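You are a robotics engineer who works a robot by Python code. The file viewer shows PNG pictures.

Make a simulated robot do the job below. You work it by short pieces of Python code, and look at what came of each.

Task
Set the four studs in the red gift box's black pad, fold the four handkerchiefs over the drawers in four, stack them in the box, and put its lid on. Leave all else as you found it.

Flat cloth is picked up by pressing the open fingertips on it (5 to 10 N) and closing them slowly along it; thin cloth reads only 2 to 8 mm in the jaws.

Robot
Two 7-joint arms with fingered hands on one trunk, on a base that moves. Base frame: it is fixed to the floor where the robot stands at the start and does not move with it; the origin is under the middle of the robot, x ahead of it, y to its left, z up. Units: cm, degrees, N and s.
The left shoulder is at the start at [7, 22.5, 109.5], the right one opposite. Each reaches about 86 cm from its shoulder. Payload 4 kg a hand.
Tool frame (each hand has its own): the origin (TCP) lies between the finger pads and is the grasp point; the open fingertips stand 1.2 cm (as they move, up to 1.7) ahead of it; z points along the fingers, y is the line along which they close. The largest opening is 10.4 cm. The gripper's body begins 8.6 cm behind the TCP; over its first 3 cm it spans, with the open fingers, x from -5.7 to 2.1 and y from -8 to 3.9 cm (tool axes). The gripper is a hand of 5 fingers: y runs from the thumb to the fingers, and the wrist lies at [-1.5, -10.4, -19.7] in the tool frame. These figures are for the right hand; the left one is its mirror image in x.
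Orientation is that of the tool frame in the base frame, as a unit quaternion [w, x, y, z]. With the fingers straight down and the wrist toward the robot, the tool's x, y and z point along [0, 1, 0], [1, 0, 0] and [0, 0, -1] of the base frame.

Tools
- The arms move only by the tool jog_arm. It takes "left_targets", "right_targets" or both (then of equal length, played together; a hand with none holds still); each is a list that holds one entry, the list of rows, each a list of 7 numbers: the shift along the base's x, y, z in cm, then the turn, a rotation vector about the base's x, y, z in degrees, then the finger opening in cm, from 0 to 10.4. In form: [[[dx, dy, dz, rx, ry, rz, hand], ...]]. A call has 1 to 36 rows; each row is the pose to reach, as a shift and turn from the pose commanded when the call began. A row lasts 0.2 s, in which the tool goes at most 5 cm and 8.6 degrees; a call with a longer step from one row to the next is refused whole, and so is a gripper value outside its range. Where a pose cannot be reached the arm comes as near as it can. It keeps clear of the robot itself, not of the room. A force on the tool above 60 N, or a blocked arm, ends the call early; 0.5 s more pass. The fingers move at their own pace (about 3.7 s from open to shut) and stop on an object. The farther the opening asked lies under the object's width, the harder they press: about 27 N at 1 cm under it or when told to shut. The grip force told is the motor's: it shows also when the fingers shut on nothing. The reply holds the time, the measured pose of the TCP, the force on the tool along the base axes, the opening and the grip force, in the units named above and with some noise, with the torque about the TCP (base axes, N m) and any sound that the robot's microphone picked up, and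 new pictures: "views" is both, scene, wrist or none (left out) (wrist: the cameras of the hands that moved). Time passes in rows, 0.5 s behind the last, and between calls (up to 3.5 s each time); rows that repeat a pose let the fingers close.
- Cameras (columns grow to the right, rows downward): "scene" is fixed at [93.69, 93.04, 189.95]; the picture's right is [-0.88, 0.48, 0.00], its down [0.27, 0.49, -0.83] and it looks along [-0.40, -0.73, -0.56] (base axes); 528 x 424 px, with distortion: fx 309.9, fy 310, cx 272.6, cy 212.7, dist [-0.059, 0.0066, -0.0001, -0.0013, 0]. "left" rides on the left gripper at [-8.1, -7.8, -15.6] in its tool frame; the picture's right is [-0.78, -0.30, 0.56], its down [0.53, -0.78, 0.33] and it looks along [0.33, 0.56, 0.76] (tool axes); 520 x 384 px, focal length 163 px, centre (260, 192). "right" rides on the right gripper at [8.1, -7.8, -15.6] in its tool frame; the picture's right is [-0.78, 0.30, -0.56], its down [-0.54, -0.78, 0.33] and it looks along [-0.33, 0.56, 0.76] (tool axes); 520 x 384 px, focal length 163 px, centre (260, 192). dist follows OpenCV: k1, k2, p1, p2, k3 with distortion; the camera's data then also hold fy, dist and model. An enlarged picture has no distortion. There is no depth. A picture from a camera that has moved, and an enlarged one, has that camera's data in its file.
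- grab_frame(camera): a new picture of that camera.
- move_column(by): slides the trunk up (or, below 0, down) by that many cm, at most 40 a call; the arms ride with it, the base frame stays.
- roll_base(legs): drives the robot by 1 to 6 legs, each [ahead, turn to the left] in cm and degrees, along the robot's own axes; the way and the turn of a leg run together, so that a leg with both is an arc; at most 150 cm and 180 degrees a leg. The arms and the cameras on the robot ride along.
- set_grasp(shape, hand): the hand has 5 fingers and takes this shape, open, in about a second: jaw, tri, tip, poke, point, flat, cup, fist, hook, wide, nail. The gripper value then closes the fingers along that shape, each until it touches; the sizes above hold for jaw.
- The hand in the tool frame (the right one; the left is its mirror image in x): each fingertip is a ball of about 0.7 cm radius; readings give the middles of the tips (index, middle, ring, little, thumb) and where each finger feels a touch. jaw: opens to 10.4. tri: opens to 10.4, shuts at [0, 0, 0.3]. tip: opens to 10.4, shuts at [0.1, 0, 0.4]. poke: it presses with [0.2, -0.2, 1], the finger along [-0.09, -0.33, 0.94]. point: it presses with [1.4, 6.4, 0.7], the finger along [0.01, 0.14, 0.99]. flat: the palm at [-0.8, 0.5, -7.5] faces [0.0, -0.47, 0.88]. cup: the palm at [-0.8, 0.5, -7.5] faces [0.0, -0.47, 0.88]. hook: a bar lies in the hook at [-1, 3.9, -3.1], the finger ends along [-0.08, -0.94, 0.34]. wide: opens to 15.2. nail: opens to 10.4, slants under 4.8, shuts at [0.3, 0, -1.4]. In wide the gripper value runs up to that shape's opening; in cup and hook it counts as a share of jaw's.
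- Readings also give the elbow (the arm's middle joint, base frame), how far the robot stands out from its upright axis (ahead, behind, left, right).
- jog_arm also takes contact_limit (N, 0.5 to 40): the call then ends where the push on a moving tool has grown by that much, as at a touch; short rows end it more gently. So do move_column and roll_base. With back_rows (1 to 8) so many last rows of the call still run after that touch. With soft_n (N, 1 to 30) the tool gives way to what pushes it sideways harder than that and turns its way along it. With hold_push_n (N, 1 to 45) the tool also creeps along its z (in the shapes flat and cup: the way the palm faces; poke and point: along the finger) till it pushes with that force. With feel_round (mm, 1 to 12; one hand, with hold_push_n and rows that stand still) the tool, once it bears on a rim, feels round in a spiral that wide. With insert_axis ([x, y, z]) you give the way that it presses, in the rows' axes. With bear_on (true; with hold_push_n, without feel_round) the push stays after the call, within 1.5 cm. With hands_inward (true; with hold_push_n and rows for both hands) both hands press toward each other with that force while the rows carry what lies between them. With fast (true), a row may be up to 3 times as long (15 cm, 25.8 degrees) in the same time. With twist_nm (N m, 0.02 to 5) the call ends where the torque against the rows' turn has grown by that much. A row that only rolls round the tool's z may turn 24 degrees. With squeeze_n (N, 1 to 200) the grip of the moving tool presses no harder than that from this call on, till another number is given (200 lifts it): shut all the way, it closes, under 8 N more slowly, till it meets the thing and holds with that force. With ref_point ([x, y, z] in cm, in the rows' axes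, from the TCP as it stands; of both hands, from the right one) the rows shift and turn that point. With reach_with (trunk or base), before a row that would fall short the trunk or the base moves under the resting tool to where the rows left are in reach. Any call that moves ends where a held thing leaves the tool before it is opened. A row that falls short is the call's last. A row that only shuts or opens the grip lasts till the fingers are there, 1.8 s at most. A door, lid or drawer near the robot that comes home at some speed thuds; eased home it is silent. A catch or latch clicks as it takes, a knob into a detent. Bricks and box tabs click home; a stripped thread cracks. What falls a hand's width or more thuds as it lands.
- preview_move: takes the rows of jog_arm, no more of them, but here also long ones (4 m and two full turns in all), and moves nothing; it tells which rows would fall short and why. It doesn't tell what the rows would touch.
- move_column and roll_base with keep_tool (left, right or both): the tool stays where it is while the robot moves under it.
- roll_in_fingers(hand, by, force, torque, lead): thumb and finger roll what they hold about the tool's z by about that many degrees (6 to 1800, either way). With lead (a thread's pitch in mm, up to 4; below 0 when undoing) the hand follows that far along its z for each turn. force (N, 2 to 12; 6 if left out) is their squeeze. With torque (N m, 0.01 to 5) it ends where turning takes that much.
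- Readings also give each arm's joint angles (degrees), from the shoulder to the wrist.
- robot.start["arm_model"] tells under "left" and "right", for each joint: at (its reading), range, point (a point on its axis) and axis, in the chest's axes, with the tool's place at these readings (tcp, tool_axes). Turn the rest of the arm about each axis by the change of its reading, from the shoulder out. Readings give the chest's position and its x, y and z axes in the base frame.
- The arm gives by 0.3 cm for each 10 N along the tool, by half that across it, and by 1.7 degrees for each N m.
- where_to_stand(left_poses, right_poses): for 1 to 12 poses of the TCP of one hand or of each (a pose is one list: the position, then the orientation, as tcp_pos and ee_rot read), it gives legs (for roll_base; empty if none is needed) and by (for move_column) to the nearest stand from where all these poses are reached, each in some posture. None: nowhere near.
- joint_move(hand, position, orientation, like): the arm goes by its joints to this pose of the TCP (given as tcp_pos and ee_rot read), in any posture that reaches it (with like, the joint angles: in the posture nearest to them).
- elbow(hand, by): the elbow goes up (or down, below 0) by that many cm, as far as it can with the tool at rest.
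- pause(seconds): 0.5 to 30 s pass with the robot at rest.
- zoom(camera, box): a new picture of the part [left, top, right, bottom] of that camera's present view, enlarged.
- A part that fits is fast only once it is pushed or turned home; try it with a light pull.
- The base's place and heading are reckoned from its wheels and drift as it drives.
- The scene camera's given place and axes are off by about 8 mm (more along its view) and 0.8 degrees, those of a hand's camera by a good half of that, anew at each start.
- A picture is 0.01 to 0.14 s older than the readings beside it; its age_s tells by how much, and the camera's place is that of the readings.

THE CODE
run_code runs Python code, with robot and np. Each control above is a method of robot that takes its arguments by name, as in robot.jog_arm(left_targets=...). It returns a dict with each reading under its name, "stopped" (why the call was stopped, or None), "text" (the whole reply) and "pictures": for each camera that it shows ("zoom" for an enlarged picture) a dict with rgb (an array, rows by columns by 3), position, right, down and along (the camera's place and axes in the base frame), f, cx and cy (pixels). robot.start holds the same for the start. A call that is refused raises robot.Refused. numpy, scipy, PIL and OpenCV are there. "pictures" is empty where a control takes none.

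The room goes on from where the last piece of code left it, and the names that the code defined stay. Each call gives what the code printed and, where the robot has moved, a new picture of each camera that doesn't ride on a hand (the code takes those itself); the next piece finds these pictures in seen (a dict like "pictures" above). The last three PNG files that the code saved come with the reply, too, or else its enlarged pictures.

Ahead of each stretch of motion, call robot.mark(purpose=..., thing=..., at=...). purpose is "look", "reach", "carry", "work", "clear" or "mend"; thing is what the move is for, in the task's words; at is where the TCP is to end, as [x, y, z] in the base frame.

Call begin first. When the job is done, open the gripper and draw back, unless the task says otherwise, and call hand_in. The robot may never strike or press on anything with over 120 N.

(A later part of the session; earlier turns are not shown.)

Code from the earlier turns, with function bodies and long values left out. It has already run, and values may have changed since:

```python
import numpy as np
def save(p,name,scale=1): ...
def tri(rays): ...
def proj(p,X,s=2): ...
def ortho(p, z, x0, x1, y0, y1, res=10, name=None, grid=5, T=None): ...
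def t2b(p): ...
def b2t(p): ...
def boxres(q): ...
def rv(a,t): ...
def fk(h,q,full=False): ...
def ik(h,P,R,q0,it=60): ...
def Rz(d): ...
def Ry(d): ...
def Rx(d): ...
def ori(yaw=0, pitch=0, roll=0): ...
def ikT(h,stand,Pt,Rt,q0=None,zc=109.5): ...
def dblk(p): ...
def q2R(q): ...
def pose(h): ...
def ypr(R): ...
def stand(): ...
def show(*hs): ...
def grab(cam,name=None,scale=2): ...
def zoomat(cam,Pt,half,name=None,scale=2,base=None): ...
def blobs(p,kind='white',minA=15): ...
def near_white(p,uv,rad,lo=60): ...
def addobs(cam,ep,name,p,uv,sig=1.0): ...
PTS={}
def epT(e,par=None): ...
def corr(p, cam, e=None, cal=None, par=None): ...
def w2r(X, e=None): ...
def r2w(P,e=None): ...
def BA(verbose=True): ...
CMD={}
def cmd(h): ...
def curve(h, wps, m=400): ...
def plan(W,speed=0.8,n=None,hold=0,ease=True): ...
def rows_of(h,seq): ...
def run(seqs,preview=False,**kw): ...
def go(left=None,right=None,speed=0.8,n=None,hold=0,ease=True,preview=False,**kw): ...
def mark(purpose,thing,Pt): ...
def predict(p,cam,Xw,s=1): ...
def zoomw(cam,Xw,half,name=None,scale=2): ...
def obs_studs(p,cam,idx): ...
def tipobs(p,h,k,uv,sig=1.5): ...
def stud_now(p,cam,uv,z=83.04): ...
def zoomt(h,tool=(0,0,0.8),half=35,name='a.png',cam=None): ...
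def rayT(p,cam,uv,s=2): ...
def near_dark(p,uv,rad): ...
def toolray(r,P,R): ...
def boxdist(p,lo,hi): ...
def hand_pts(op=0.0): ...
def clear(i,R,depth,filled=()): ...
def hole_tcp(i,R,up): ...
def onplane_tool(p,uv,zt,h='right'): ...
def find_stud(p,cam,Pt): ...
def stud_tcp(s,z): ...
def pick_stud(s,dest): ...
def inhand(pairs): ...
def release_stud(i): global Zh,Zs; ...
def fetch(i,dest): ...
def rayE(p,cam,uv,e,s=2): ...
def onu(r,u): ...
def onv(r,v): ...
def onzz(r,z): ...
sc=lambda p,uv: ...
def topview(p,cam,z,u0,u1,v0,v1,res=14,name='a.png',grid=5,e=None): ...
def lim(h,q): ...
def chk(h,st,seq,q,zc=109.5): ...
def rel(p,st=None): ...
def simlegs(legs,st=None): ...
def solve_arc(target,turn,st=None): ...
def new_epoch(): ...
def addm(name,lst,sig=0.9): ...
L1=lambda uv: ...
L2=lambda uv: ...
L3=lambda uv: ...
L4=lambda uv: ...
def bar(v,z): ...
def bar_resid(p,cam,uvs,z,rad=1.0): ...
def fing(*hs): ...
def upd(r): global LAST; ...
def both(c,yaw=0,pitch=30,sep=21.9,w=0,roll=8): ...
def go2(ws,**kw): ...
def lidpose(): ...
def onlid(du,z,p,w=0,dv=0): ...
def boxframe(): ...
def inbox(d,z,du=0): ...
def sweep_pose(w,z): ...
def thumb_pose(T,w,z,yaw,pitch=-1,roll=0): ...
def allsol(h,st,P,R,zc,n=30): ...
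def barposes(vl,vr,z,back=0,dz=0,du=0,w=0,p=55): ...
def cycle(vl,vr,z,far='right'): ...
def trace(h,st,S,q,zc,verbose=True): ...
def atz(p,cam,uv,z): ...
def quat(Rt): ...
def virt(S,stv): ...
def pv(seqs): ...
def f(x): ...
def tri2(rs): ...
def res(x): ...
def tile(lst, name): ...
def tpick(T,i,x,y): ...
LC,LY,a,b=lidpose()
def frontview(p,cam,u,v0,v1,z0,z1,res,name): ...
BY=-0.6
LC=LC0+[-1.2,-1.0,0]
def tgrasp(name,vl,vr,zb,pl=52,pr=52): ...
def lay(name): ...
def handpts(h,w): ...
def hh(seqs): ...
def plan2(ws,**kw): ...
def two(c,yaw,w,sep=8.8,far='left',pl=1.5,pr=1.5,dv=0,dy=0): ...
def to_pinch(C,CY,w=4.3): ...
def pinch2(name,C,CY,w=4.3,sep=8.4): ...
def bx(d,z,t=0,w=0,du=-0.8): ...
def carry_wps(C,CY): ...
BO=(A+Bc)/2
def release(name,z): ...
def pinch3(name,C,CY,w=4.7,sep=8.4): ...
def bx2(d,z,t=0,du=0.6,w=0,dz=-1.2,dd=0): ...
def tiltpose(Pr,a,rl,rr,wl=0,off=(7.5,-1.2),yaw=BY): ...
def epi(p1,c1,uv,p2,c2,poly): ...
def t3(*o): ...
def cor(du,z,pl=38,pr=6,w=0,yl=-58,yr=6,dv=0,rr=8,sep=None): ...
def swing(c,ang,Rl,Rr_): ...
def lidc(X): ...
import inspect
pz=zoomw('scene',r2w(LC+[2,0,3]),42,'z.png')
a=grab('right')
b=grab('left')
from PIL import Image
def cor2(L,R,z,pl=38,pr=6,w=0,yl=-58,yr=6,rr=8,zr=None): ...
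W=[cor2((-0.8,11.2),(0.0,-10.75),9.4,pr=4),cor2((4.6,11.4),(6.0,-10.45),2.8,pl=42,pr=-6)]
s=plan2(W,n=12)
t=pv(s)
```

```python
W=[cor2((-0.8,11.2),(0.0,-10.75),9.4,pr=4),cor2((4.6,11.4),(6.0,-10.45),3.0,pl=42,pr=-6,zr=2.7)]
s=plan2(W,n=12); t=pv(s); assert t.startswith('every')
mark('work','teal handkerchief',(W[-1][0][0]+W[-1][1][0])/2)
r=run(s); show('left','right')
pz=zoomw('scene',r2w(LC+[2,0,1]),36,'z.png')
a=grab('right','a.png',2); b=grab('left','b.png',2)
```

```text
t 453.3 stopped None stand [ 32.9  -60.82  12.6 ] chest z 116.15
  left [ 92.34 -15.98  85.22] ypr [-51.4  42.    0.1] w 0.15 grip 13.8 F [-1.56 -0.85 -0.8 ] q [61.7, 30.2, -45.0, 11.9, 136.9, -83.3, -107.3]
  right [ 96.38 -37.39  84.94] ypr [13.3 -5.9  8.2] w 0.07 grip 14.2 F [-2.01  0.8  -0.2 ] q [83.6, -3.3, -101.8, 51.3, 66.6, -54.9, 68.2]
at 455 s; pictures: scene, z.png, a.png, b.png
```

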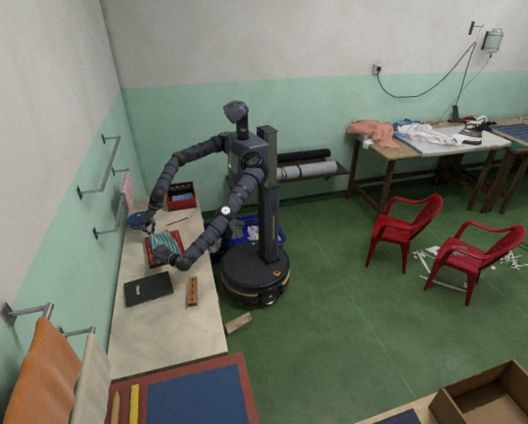

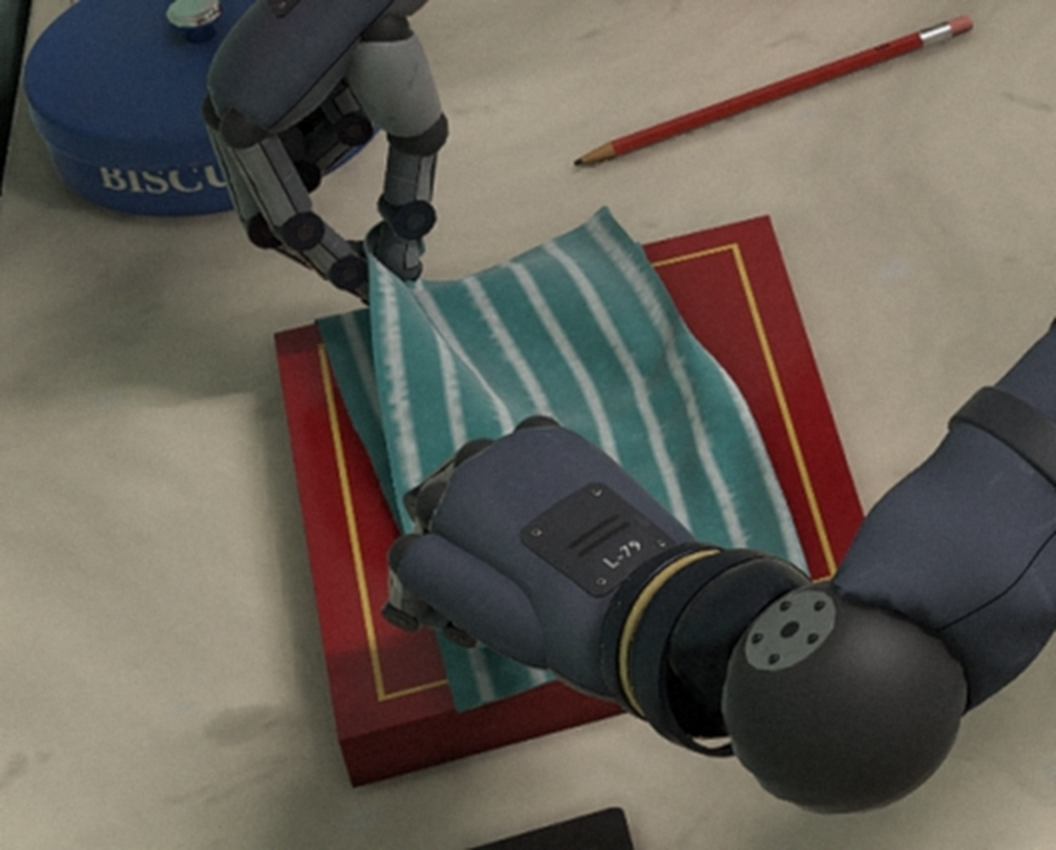

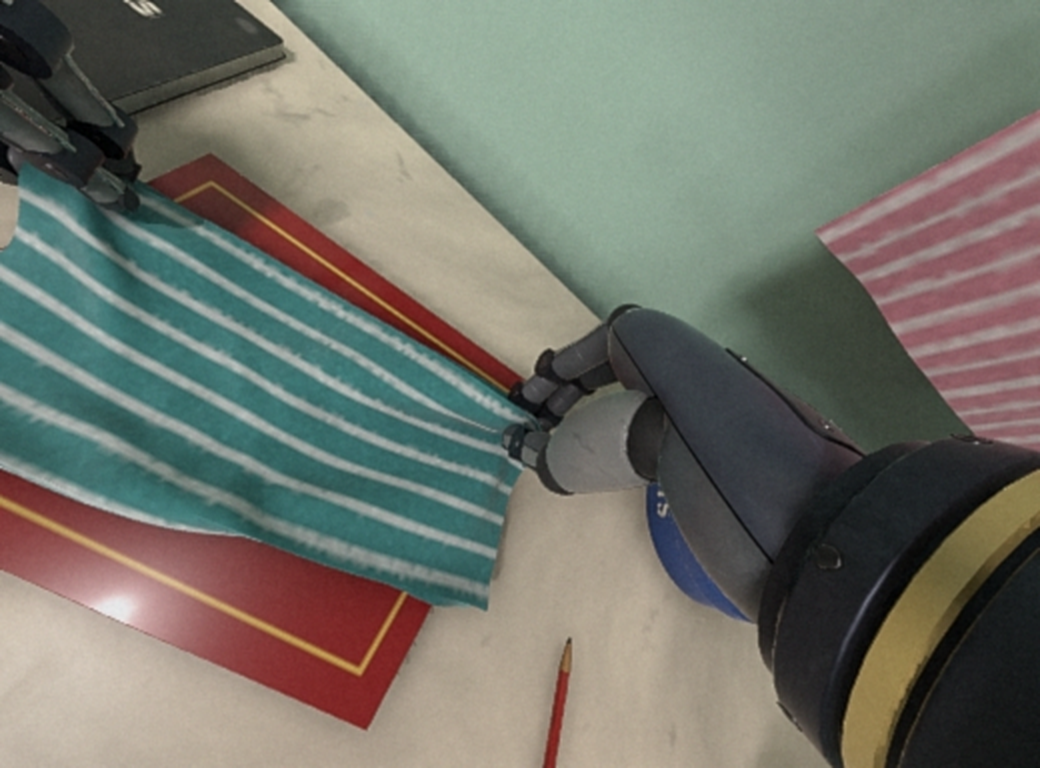

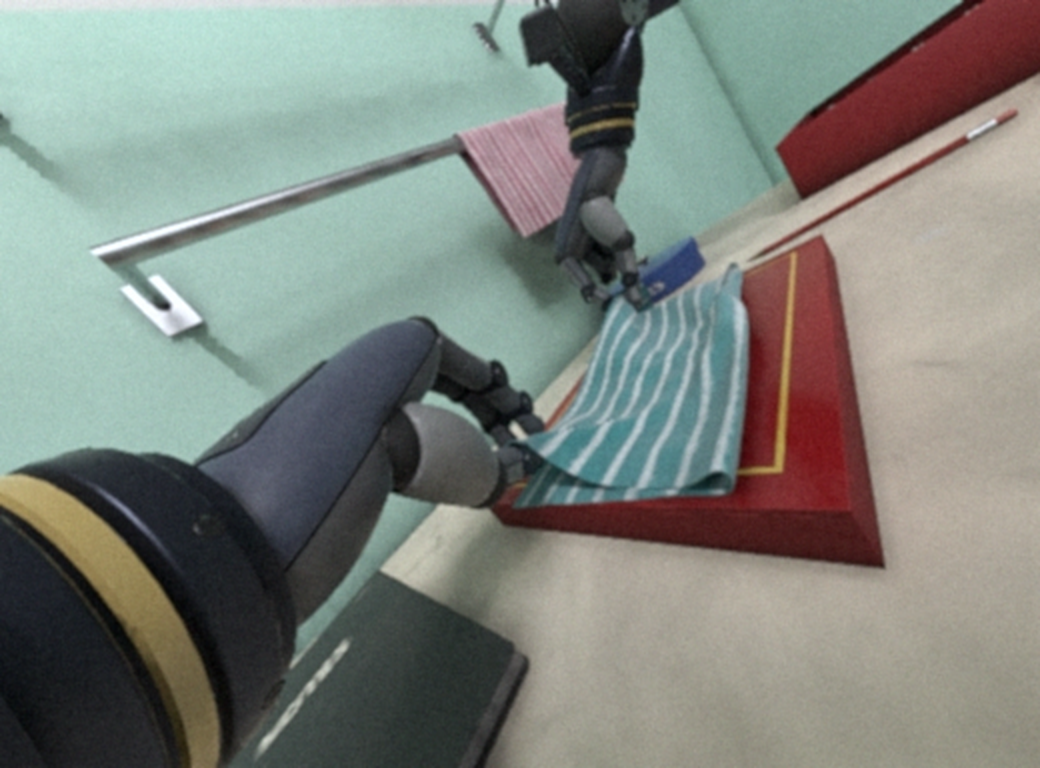

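```python
W=[cor2((4.6,13.6),(7.0,-10.8),3.6,pl=40,pr=-4,w=2.6,zr=4.8),cor2((3.6,14.8),(5.6,-10.8),7.5,pl=26,pr=2,w=4,yl=-52,yr=22,rr=3,zr=8.5)]
s=plan2(W,speed=0.55); t=pv(s); print(t); assert t.startswith('every')
mark('clear','teal handkerchief',(W[-1][0][0]+W[-1][1][0])/2)
r=go2([((None,None,2.0),(None,None,2.4))],n=1)
r=go2(W,speed=0.55); show('left','right')
pz=zoomw('scene',r2w(LC+[2,0,1]),36,'z.png')
a=grab('right','a.png',2); b=grab('left','b.png',2)
```

```text
left hand would fall short: row 2 (row 2: the arm is stretched; short by 1.8 cm and 2.0 degrees; another posture of the arm reaches the last pose; with reach_with the robot looks for a place from which the rows are in reach)
Traceback (most recent call last):
  File "code161", line 2, in <module>
    s=plan2(W,speed=0.55); t=pv(s); print(t); assert t.startswith('every')
                                                     ~~~~~~~~~~~~^^^^^^^^^
AssertionError
at 455 s; pictures: scene
```

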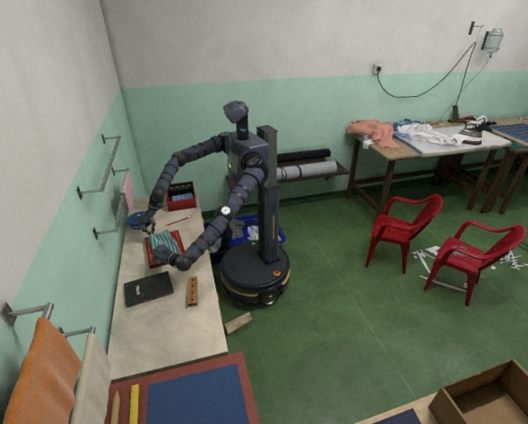

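```python
W=[cor2((4.4,13.5),(7.0,-10.8),3.7,pl=42,pr=-4,w=2.4,yl=-49,zr=4.8),cor2((2.6,13.6),(5.6,-10.8),7.5,pl=28,pr=2,w=4,yl=-45,yr=22,rr=3,zr=8.5)]
s=plan2(W,speed=0.55); t=pv(s); print(t); assert t.startswith('every')
mark('clear','teal handkerchief',(W[-1][0][0]+W[-1][1][0])/2)
r=go2([((None,None,2.0),(None,None,2.4))],n=1)
r=go2(W,speed=0.55); show('left','right')
pz=zoomw('scene',r2w(LC+[2,0,1]),36,'z.png')
a=grab('right','a.png',2); b=grab('left','b.png',2)
```

```text
every row is in reach
t 458.0 stopped None stand [ 32.9  -60.82  12.6 ] chest z 116.06
  left [ 90.03 -13.95  89.73] ypr [-37.9  28.4  -0.2] w 3.92 grip 0.0 F [-1.18  0.26 -0.1 ] q [52.8, 54.1, -51.2, 63.0, 129.0, -51.2, -73.0]
  right [ 96.03 -37.79  90.75] ypr [29.4  2.1  3. ] w 4.11 grip 0.1 F [-0.03 -0.82 -0.7 ] q [86.4, 3.6, -95.8, 64.7, 59.3, -55.2, 56.6]
at 458 s; pictures: scene, z.png, a.png, b.png
```

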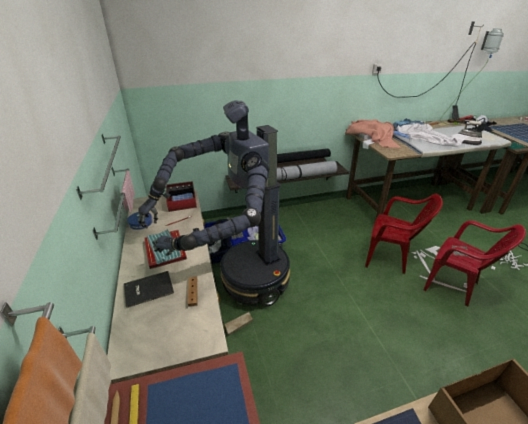

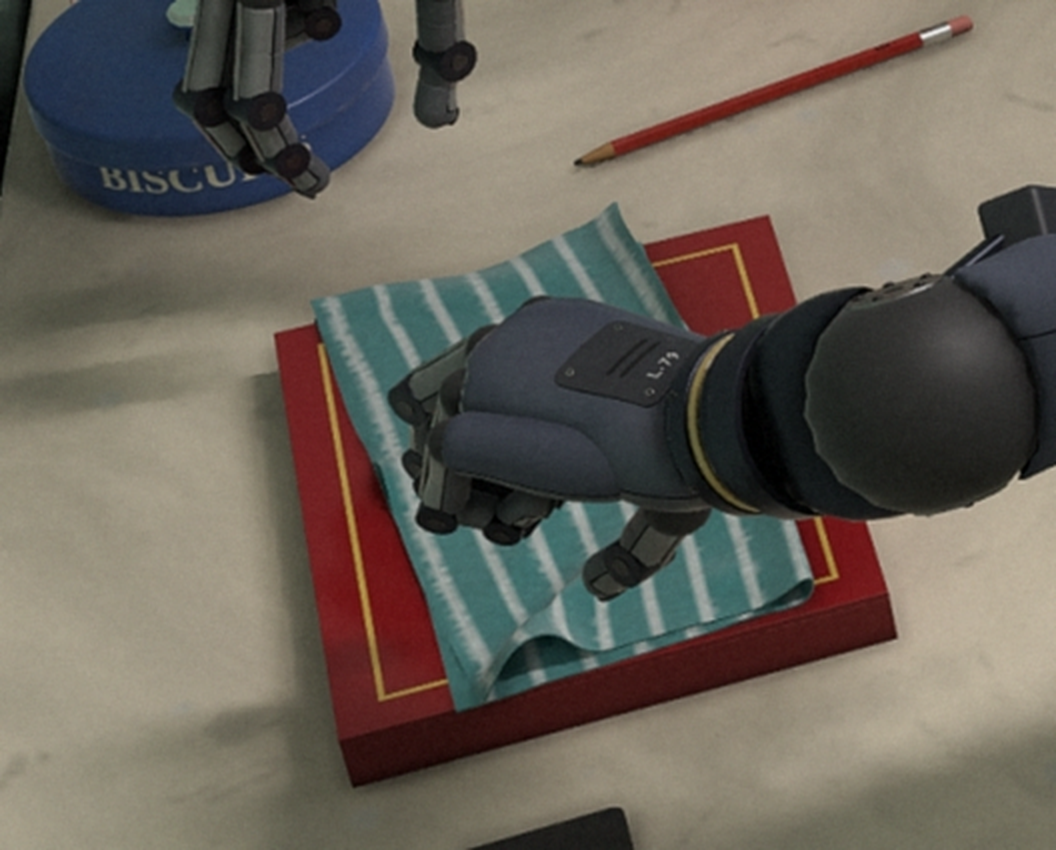

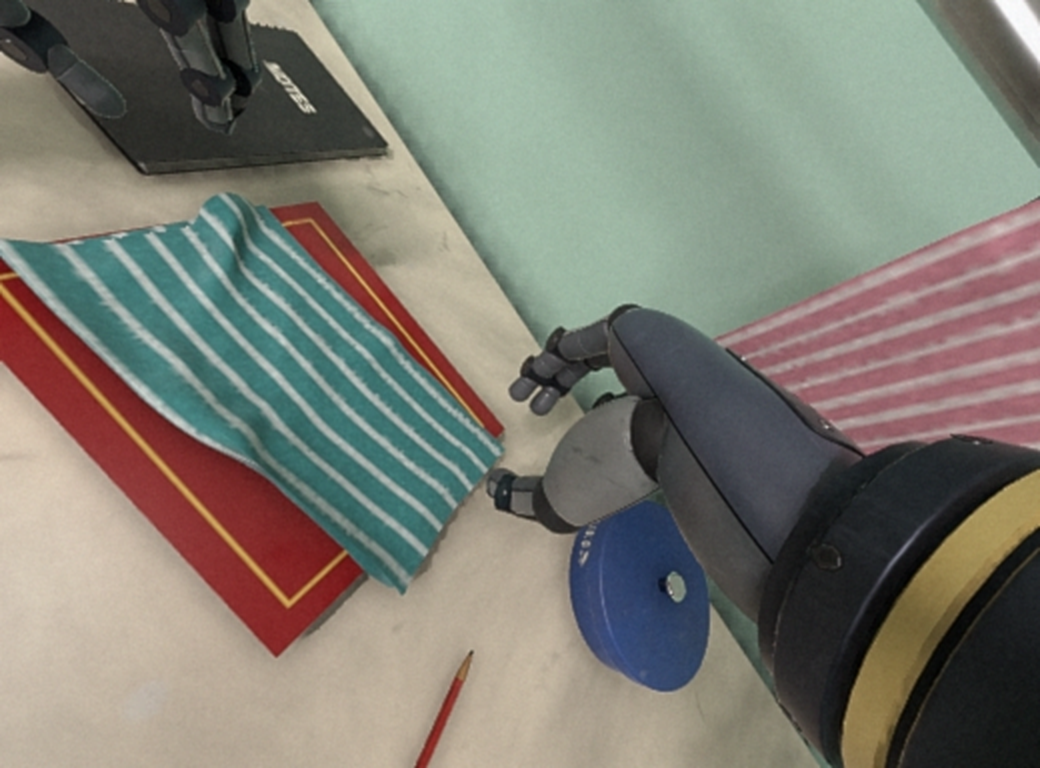

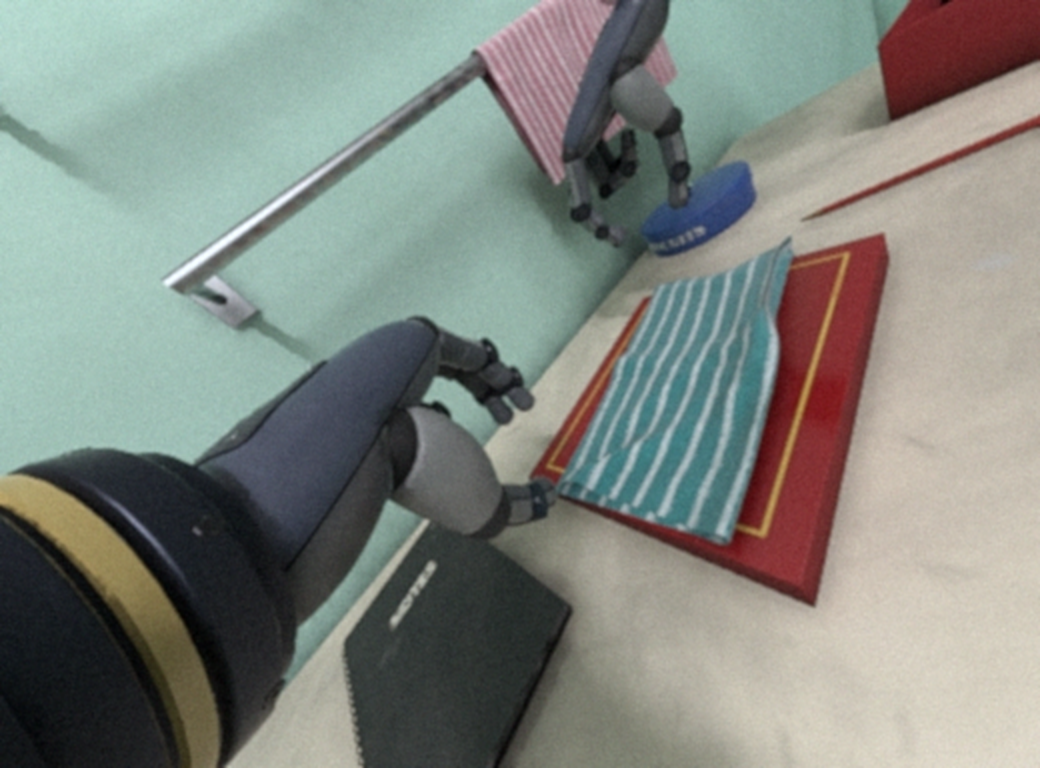

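```python
topview(a,'right',82.45,76,104,-44,-10,22,'ta.png',2)
topview(b,'left',82.45,76,104,-44,-10,22,'tb.png',2)
topview(pz,'scene',82.45,76,104,-44,-10,22,'ts.png',2)
tile(['ta.png','tb.png','ts.png'],'t.png') if False else None
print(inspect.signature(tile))
for n,uv in dict(hemR=(311,300),foldR=(613,203),foldL=(812,592),hemLb=(457,711),hemLt=(487,698),hemM=(395,520)).items():
    X=atz(pz,'scene',uv,82.5); print(n,np.round(X,2),lidc(X))
```

```text
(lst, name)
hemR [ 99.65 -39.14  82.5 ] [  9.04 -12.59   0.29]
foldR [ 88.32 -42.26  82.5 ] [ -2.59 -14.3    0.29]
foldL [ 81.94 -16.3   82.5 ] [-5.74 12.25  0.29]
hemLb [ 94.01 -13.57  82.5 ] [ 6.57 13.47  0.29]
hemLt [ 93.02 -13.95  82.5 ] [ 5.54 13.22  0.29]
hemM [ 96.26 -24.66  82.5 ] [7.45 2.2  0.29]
at 458 s; pictures: ta.png, tb.png, ts.png
```

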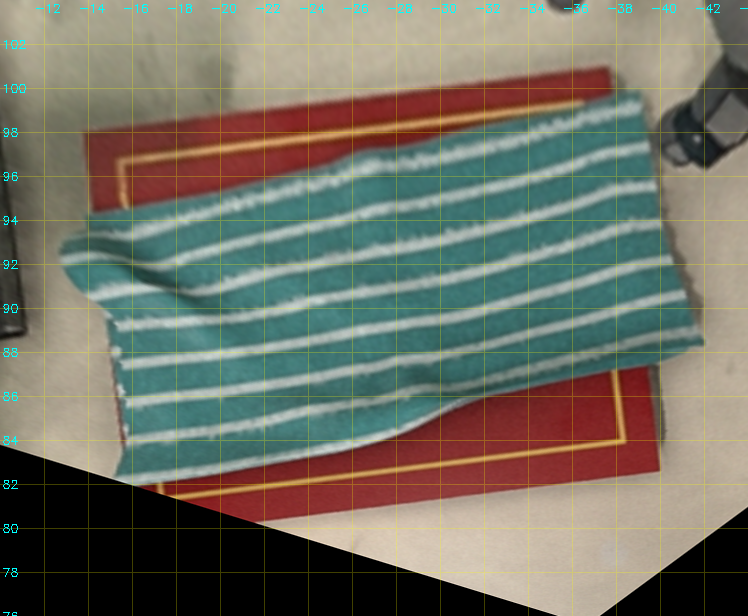

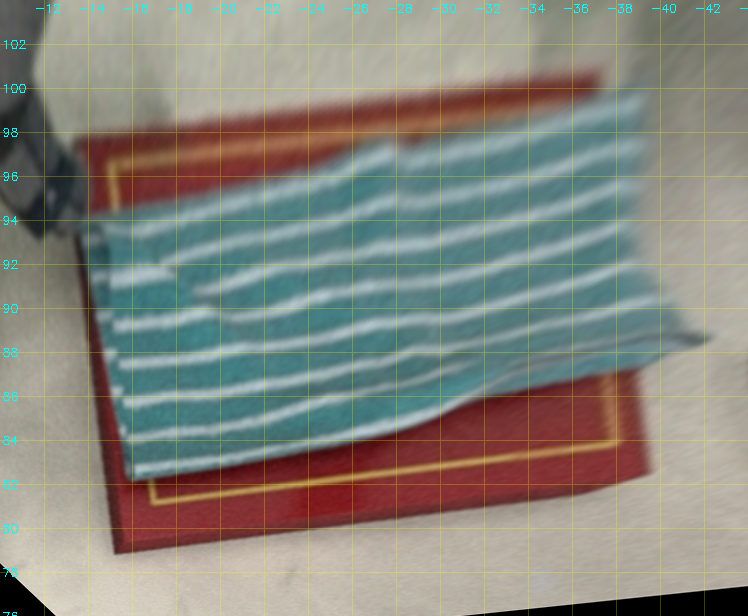

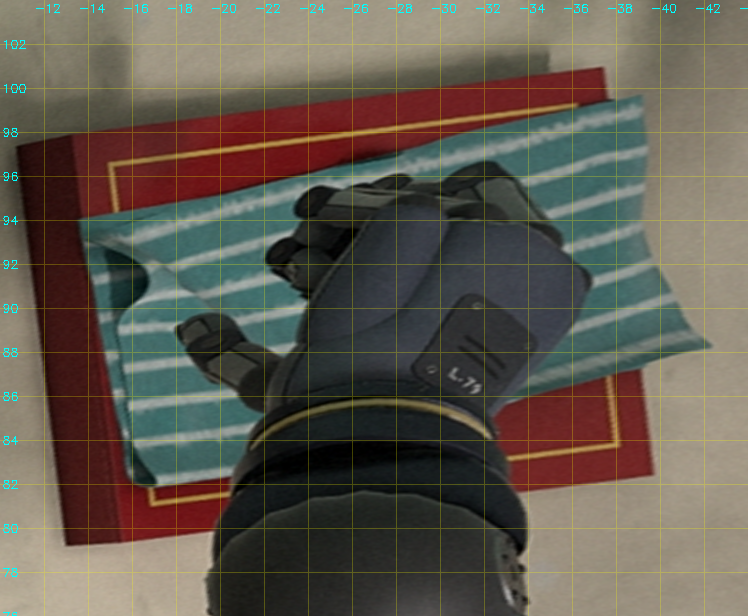

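```python
RL=-4
def two(c,yaw,w,sep=8.8,far='left',pl=1.5,pr=1.5,dv=0,dy=0):
    c=np.array(c,float); d=Rz(yaw)@np.array([sep/2,dv,0])
    return (c+d,ori(yaw-90+dy,pl,RL),w),(c-d,ori(yaw+90-dy,pr,-6),w)
C=np.array([90.9,-27.8,82.21]); CY=11.7
for RL in (-4,0,4):
  for sep in (7.0,7.4,7.8):
    l,r_=two(C+[0,0,1.4],CY,5.6,sep)
    print(RL,sep,hh({'left':[l],'right':[r_]}),np.round(l[1][:,2],2),np.round(r_[1][:,2],2))
RL=-4
print(r['text'][:1500])
```

```text
-4 7.0 [0.1] [-0.06 -0.04 -1.  ] [ 0.1   0.05 -0.99]
-4 7.4 [0.5] [-0.06 -0.04 -1.  ] [ 0.1   0.05 -0.99]
-4 7.8 [0.9] [-0.06 -0.04 -1.  ] [ 0.1   0.05 -0.99]
0 7.0 [0.2] [ 0.01 -0.03 -1.  ] [ 0.1   0.05 -0.99]
0 7.4 [0.2] [ 0.01 -0.03 -1.  ] [ 0.1   0.05 -0.99]
0 7.8 [0.5] [ 0.01 -0.03 -1.  ] [ 0.1   0.05 -0.99]
4 7.0 [0.1] [ 0.07 -0.01 -1.  ] [ 0.1   0.05 -0.99]
4 7.4 [0.1] [ 0.07 -0.01 -1.  ] [ 0.1   0.05 -0.99]
4 7.8 [0.2] [ 0.07 -0.01 -1.  ] [ 0.1   0.05 -0.99]
clock: 458.0
left_tcp_pos: [85.11, -32.51, 89.73]
left_ee_rot: [0.231, 0.911, 0.331, 0.082]
left_ft_force: [-1.1, 0.5, -0.1]
left_ft_torque: [-0.19, -0.36, -0.02]
left_width: 3.92
left_finger_force: 0.0
left_shape: tri
left_fingertips: [[-0.87, 2.54, 0.47], [0.82, 2.57, 0.4], [2.49, -0.74, -5.59], [3.59, -0.76, -6.17], [-0.03, -2.83, 0.38]]
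left_joint angles: [52.8, 54.1, -51.2, 63.0, 129.0, -51.2, -73.0]
left_elbow: [43.4, -18.1, 104.6]
right_tcp_pos: [85.98, -57.08, 90.75]
right_ee_rot: [-0.01, 0.592, 0.805, 0.03]
right_ft_force: [-0.2, -0.8, -0.7]
right_ft_torque: [0.25, 0.0, 0.02]
right_width: 4.11
right_finger_force: 0.1
right_shape: tri
right_fingertips: [[0.78, 2.72, 0.36], [-0.86, 2.7, 0.45], [-2.52, -0.69, -5.57], [-3.53, -0.9, -6.18], [-0.09, -2.74, 0.29]]
right_joint angles: [86.4, 3.6, -95.8, 64.7, 59.3, -55.2, 56.6]
right_elbow: [59.7, -89.0, 113.8]
left joints allow a turn about the tool's z of: [50.0, -30.0]
right joints allow a turn about the tool's z of: [60.0, -70.0]
trunk travel left (down, up): [-65.6, 28.4]
robot x, y, heading: [19.42, -66.37, 0.5]
stands out: [73.0, 27.0, 56.0, 31.0]
chest position: [19.57, -66.56, 116.06]
chest axes: [[1.0, 0.0063, -0.0003], [-0.0063, 1.0, -0.0004], [0.0003, 0.0004, 1.0]]
at 458 s; pictures: none, as the robot has not moved
```

```python
SP=7.4
def pinch3(name,C,CY,w=5.6,sep=7.4,first=None):
    W=[first or two(C+[-0.5,0,7],CY,w,6,dv=8,dy=45,pl=8,pr=8),two(C+[0,0,5.5],CY,w,sep+1.2,dv=2.5,dy=8),two(C+[0,0,3.4],CY,w,sep),two(C+[0,0,1.9],CY,w,sep)]
    s=plan2(W,speed=0.7); t=pv(s); print(hh(s).min(),t); assert t.startswith('every') and hh(s).min()>=0.3
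    mark('reach',name,C+[0,0,1.4])
    r=run(s); show('left','right'); assert not r['stopped']
    r=go2([((None,None,None),(None,None,None))],n=4,hold_push_n=7); show('left','right')
    mark('work',name,C+[0,0,1.4])
    r=go2([((None,None,0),(None,None,0))],n=16,ease=False,hold_push_n=7,squeeze_n=15); show('left','right'); print(r['stopped'])
pinch3('teal handkerchief',C,CY)
pz=zoomw('scene',r2w(LC+[2,0,1]),36,'z.png')
a=grab('right','a.png',2); b=grab('left','b.png',2)
```

```text
0.5 left hand would fall short: row 13, 14, 15 (row 13: joint 4 at its end (1 is at the shoulder); short by 1.1 cm and 3.0 degrees; the last pose is in reach with the trunk moved by -10.0 cm; with reach_with the robot looks for a place from which the rows are in r
Traceback (most recent call last):
  File "code165", line 10, in <module>
    pinch3('teal handkerchief',C,CY)
    ~~~~~~^^^^^^^^^^^^^^^^^^^^^^^^^^
  File "code165", line 4, in pinch3
    s=plan2(W,speed=0.7); t=pv(s); print(hh(s).min(),t); assert t.startswith('every') and hh(s).min()>=0.3
                                                                ^^^^^^^^^^^^^^^^^^^^^^^^^^^^^^^^^^^^^^^^^^
AssertionError
at 458 s; pictures: scene
```

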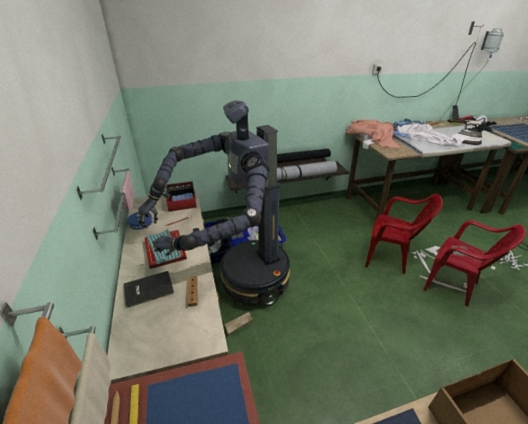

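```python
def p3w(C,CY,w,sep,zl=1.9): return [two(C+[-0.5,0,7],CY,w,6,dv=8,dy=45,pl=8,pr=8),two(C+[0,0,5.5],CY,w,sep+1.2,dv=2.5,dy=8),two(C+[0,0,3.4],CY,w,sep),two(C+[0,0,zl],CY,w,sep)]
RR=-6
def two(c,yaw,w,sep=8.8,far='left',pl=1.5,pr=1.5,dv=0,dy=0):
    c=np.array(c,float); d=Rz(yaw)@np.array([sep/2,dv,0])
    return (c+d,ori(yaw-90+dy,pl,RL),w),(c-d,ori(yaw+90-dy,pr,RR),w)
for RL,RR,sep in ((0,-8,7.4),(0,-9,7.2),(1,-9,7.4),(2,-10,7.4),(-1,-8,7.2)):
    s=plan2(p3w(C,CY,5.6,sep,0.8),speed=0.7); print(RL,RR,sep,hh(s).min(),pv(s)[:150])
```

```text
0 -8 7.4 0.4 every row is in reach
0 -9 7.2 0.4 every row is in reach
1 -9 7.4 0.5 every row is in reach
2 -10 7.4 0.4 every row is in reach
-1 -8 7.2 0.3 every row is in reach
at 458 s; pictures: scene
```

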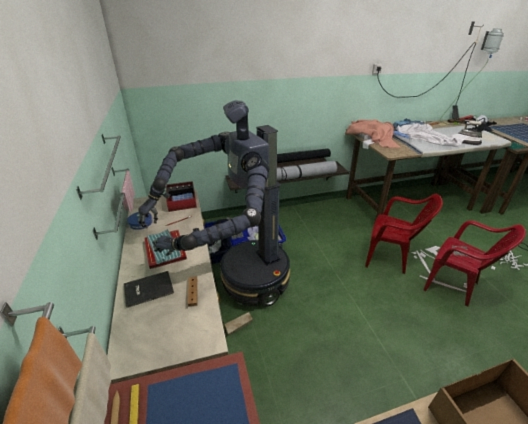

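```python
RL,RR=0,-8
pinch3('teal handkerchief',C,CY,5.6,7.4)
pz=zoomw('scene',r2w(LC+[2,0,1]),36,'z.png')
a=grab('right','a.png',2); b=grab('left','b.png',2)
```

```text
0.4 every row is in reach
t 461.4 stopped None stand [ 32.9  -60.82  12.6 ] chest z 116.05
  left [ 94.52 -27.11  84.13] ypr [-78.2   1.8  -0.2] w 5.51 grip 0.0 F [-0.32 -0.89 -1.4 ] q [75.4, 15.9, -68.9, 18.3, 108.6, -83.5, -94.5]
  right [ 87.23 -28.59  84.13] ypr [102.1   1.4  -7.7] w 5.44 grip 0.2 F [-0.54  1.11 -0.1 ] q [76.1, -12.2, -89.1, 38.2, 102.3, -48.8, -51.5]
t 462.7 stopped None stand [ 32.89 -60.83  12.6 ] chest z 116.06
  left [ 94.53 -27.14  83.58] ypr [-78.2   1.4   0. ] w 5.59 grip 0.1 F [-0.41  1.45  6.4 ] q [75.5, 13.9, -68.8, 14.4, 108.2, -83.5, -96.6]
  right [ 87.26 -28.55  83.58] ypr [102.1   1.3  -7.9] w 5.55 grip 0.2 F [-0.89  0.83  6.6 ] q [75.4, -13.2, -88.8, 36.2, 102.2, -48.8, -52.9]
t 468.6 stopped None stand [ 32.9  -60.82  12.6 ] chest z 116.06
  left [ 94.52 -27.34  83.4 ] ypr [-78.2   2.1   0. ] w 0.78 grip 14.8 F [-0.15 -0.24  8.7 ] q [75.4, 13.4, -68.3, 13.2, 108.5, -83.6, -97.5]
  right [ 87.24 -28.36  83.51] ypr [102.1   2.   -7.8] w 0.93 grip 15.2 F [-0.18  3.23  8.4 ] q [75.0, -13.4, -88.2, 35.6, 102.4, -48.6, -53.6]
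None
at 469 s; pictures: scene, z.png, a.png, b.png
```

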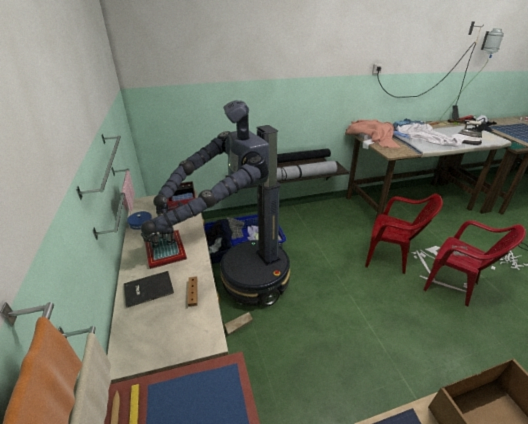

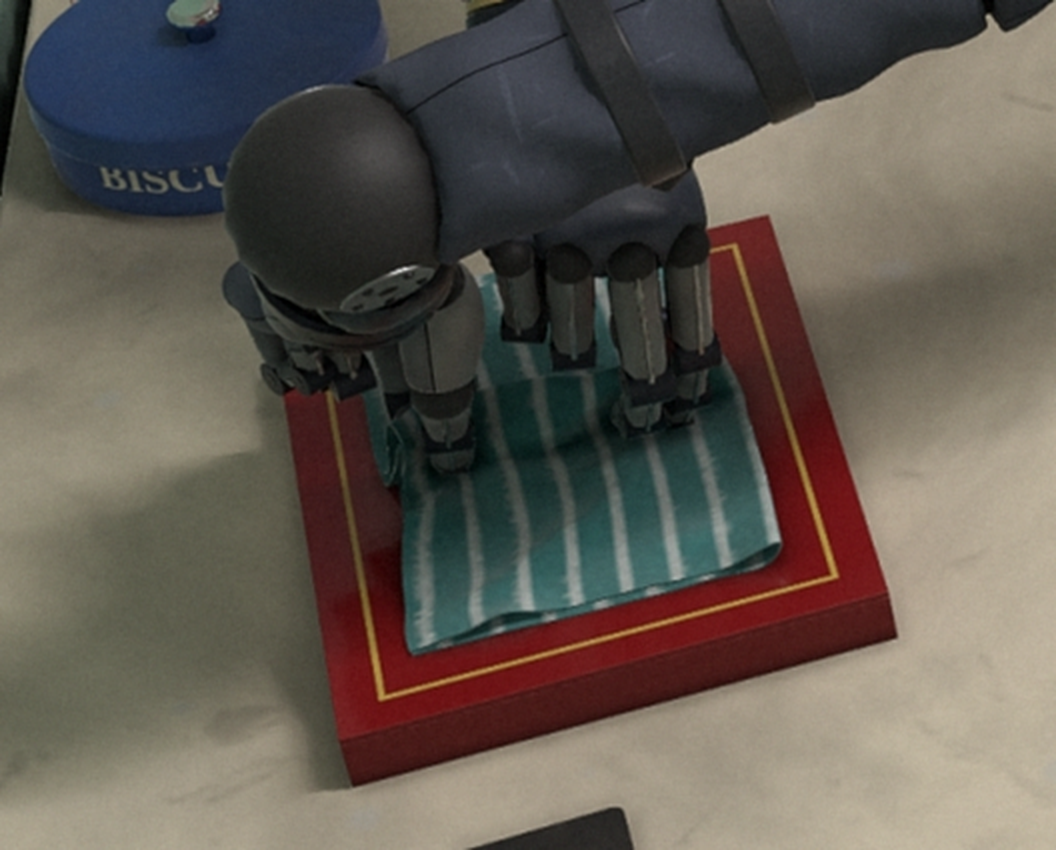

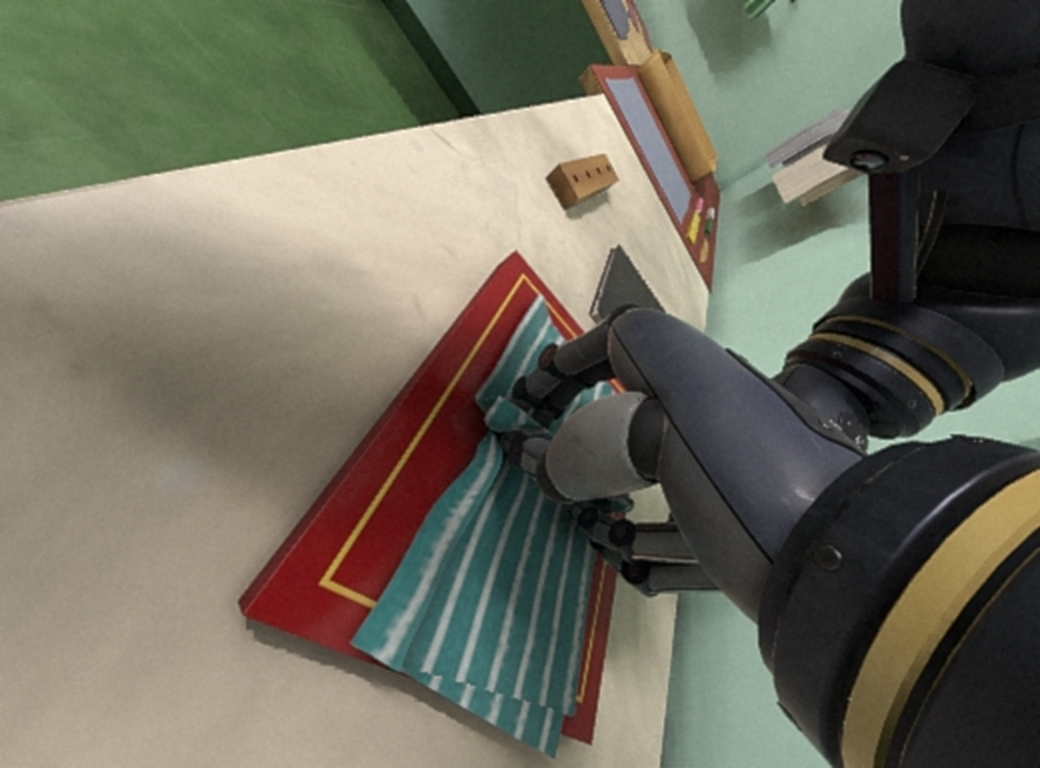

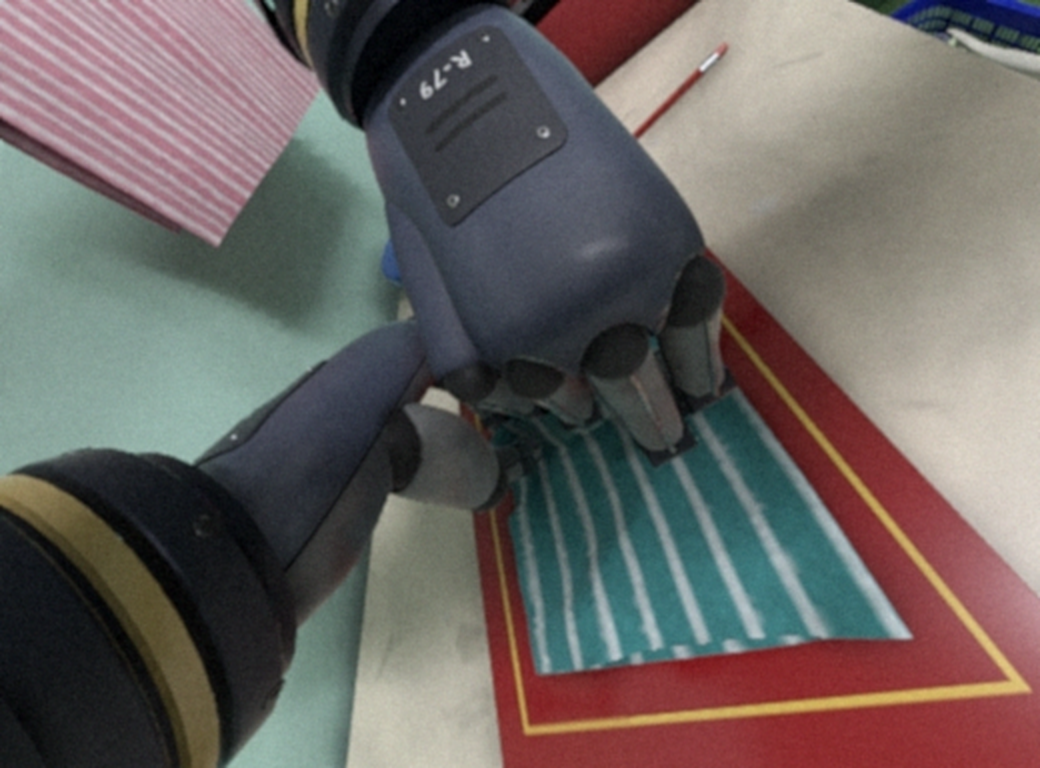

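```python
topview(a,'right',82.45,76,104,-44,-10,22,'ta.png',2)
topview(pz,'scene',82.45,76,104,-44,-10,22,'ts.png',2)
def sc(X): return np.round(Rz(CY).T@(np.array(X)-C),2)
for n,uv in dict(Rfold=(353,643),Rtop=(574,714),Rbot=(556,757)).items():
    X=atz(a,'right',uv,82.45); print(n,np.round(X,2),sc(X))
for n,uv in dict(Lhem=(412,656),Lfold=(781,552)).items():
    X=atz(pz,'scene',uv,82.45); print(n,np.round(X,2),sc(X))
zoomt('right',[0,0,0],45,'za.png') if False else None
```

```text
Rfold [ 86.24 -39.23  82.45] [ -6.88 -10.24   0.24]
Rtop [ 99.   -37.05  82.45] [  6.06 -10.7    0.24]
Rbot [ 98.46 -38.83  82.45] [  5.17 -12.33   0.24]
Lhem [ 95.56 -16.98  82.45] [6.75 9.65 0.24]
Lfold [ 82.9  -18.88  82.45] [-6.03 10.36  0.24]
at 469 s; pictures: ta.png, ts.png
```

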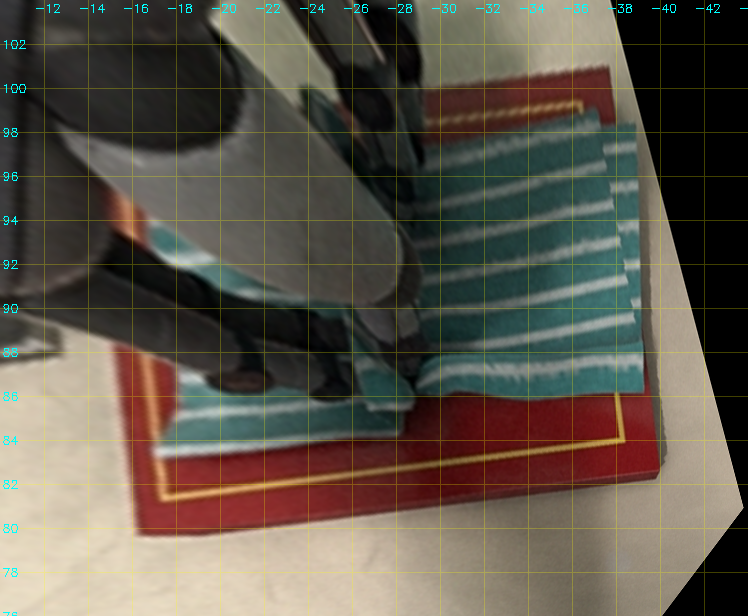

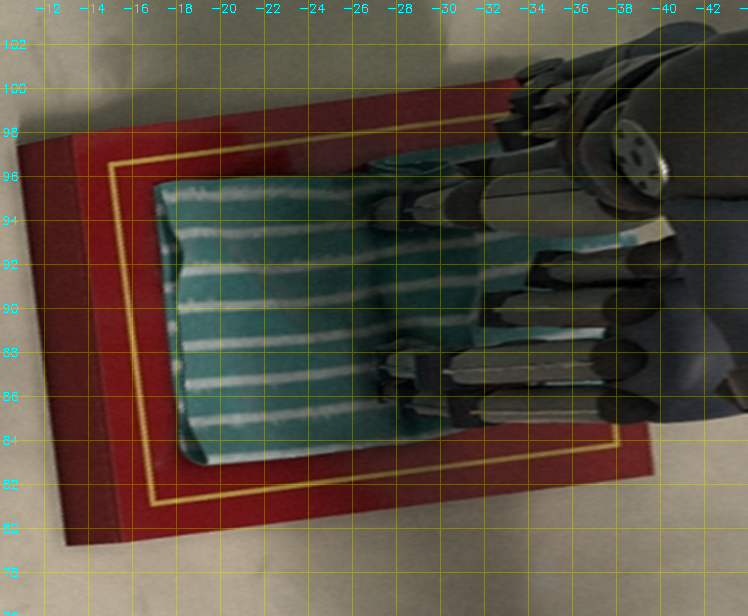

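```python
CMD.clear()
W=carry_wps(C,CY)
W[2]=two(C+[-4,-7,14],CY-4,0,SP)
s=plan2(W,speed=0.5); print(pv(s),hh(s).min())
W2=W+[bx(3,92.4,3),bx(7.2,89.4,6),bx(10.5,87.3,8),bx(13.5,85.9,8)]
s=plan2(W2,speed=0.7); print(pv(s),hh(s).min())
print(BO,BY)
```

```text
every row is in reach 0.4
every row is in reach 0.4
[ 78.7  -64.09   0.  ] -0.6
at 469 s; pictures: scene
```

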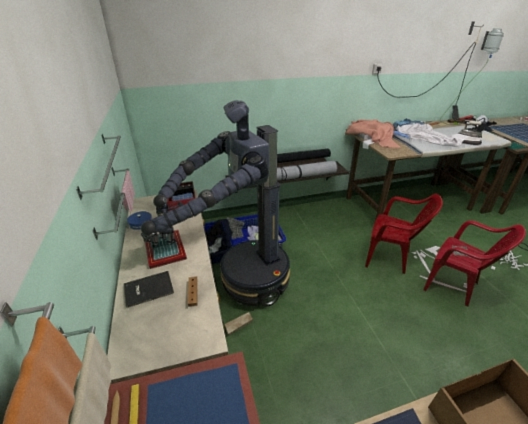

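```python
mark('carry','teal handkerchief',inbox(13.5,85.9,-0.8))
r=go2(W[:1],n=4); show('left','right')
if r['left_width']>0.3 and r['right_width']>0.3:
    r=go2(W[1:],speed=0.5); show('left','right')
pz=zoomw('scene',r2w((pose('left')[0]+pose('right')[0])/2+[0,0,-5]),36,'z.png')
a=grab('right','a.png',2); b=grab('left','b.png',2)
```

```text
t 470.1 stopped None stand [ 32.9  -60.82  12.6 ] chest z 116.05
  left [ 94.53 -26.92  85.68] ypr [-78.2   1.   -0.5] w 0.55 grip 15.2 F [ 0.52  0.93 -1.3 ] q [76.2, 17.3, -68.2, 21.7, 107.1, -84.4, -91.6]
  right [ 87.5  -28.74  85.73] ypr [101.6   1.3  -8.1] w 0.59 grip 6.9 F [-1.63  1.9  -1.4 ] q [77.6, -11.0, -88.5, 40.9, 100.6, -49.4, -48.5]
t 474.6 stopped None stand [ 32.9  -60.82  12.6 ] chest z 116.14
  left [ 81.67 -60.9   94.97] ypr [-90.8   1.1  -0.3] w 0.55 grip 15.1 F [-1.05  0.59 -0.9 ] q [77.0, 12.4, -75.1, 84.8, 97.9, -69.1, -35.8]
  right [ 74.43 -61.16  94.98] ypr [89.1  1.3 -8.1] w 0.15 grip 6.8 F [-0.73  2.91  0.  ] q [94.3, 56.1, -98.4, 131.9, 80.4, -46.4, 0.0]
at 476 s; pictures: scene, z.png, a.png, b.png
```

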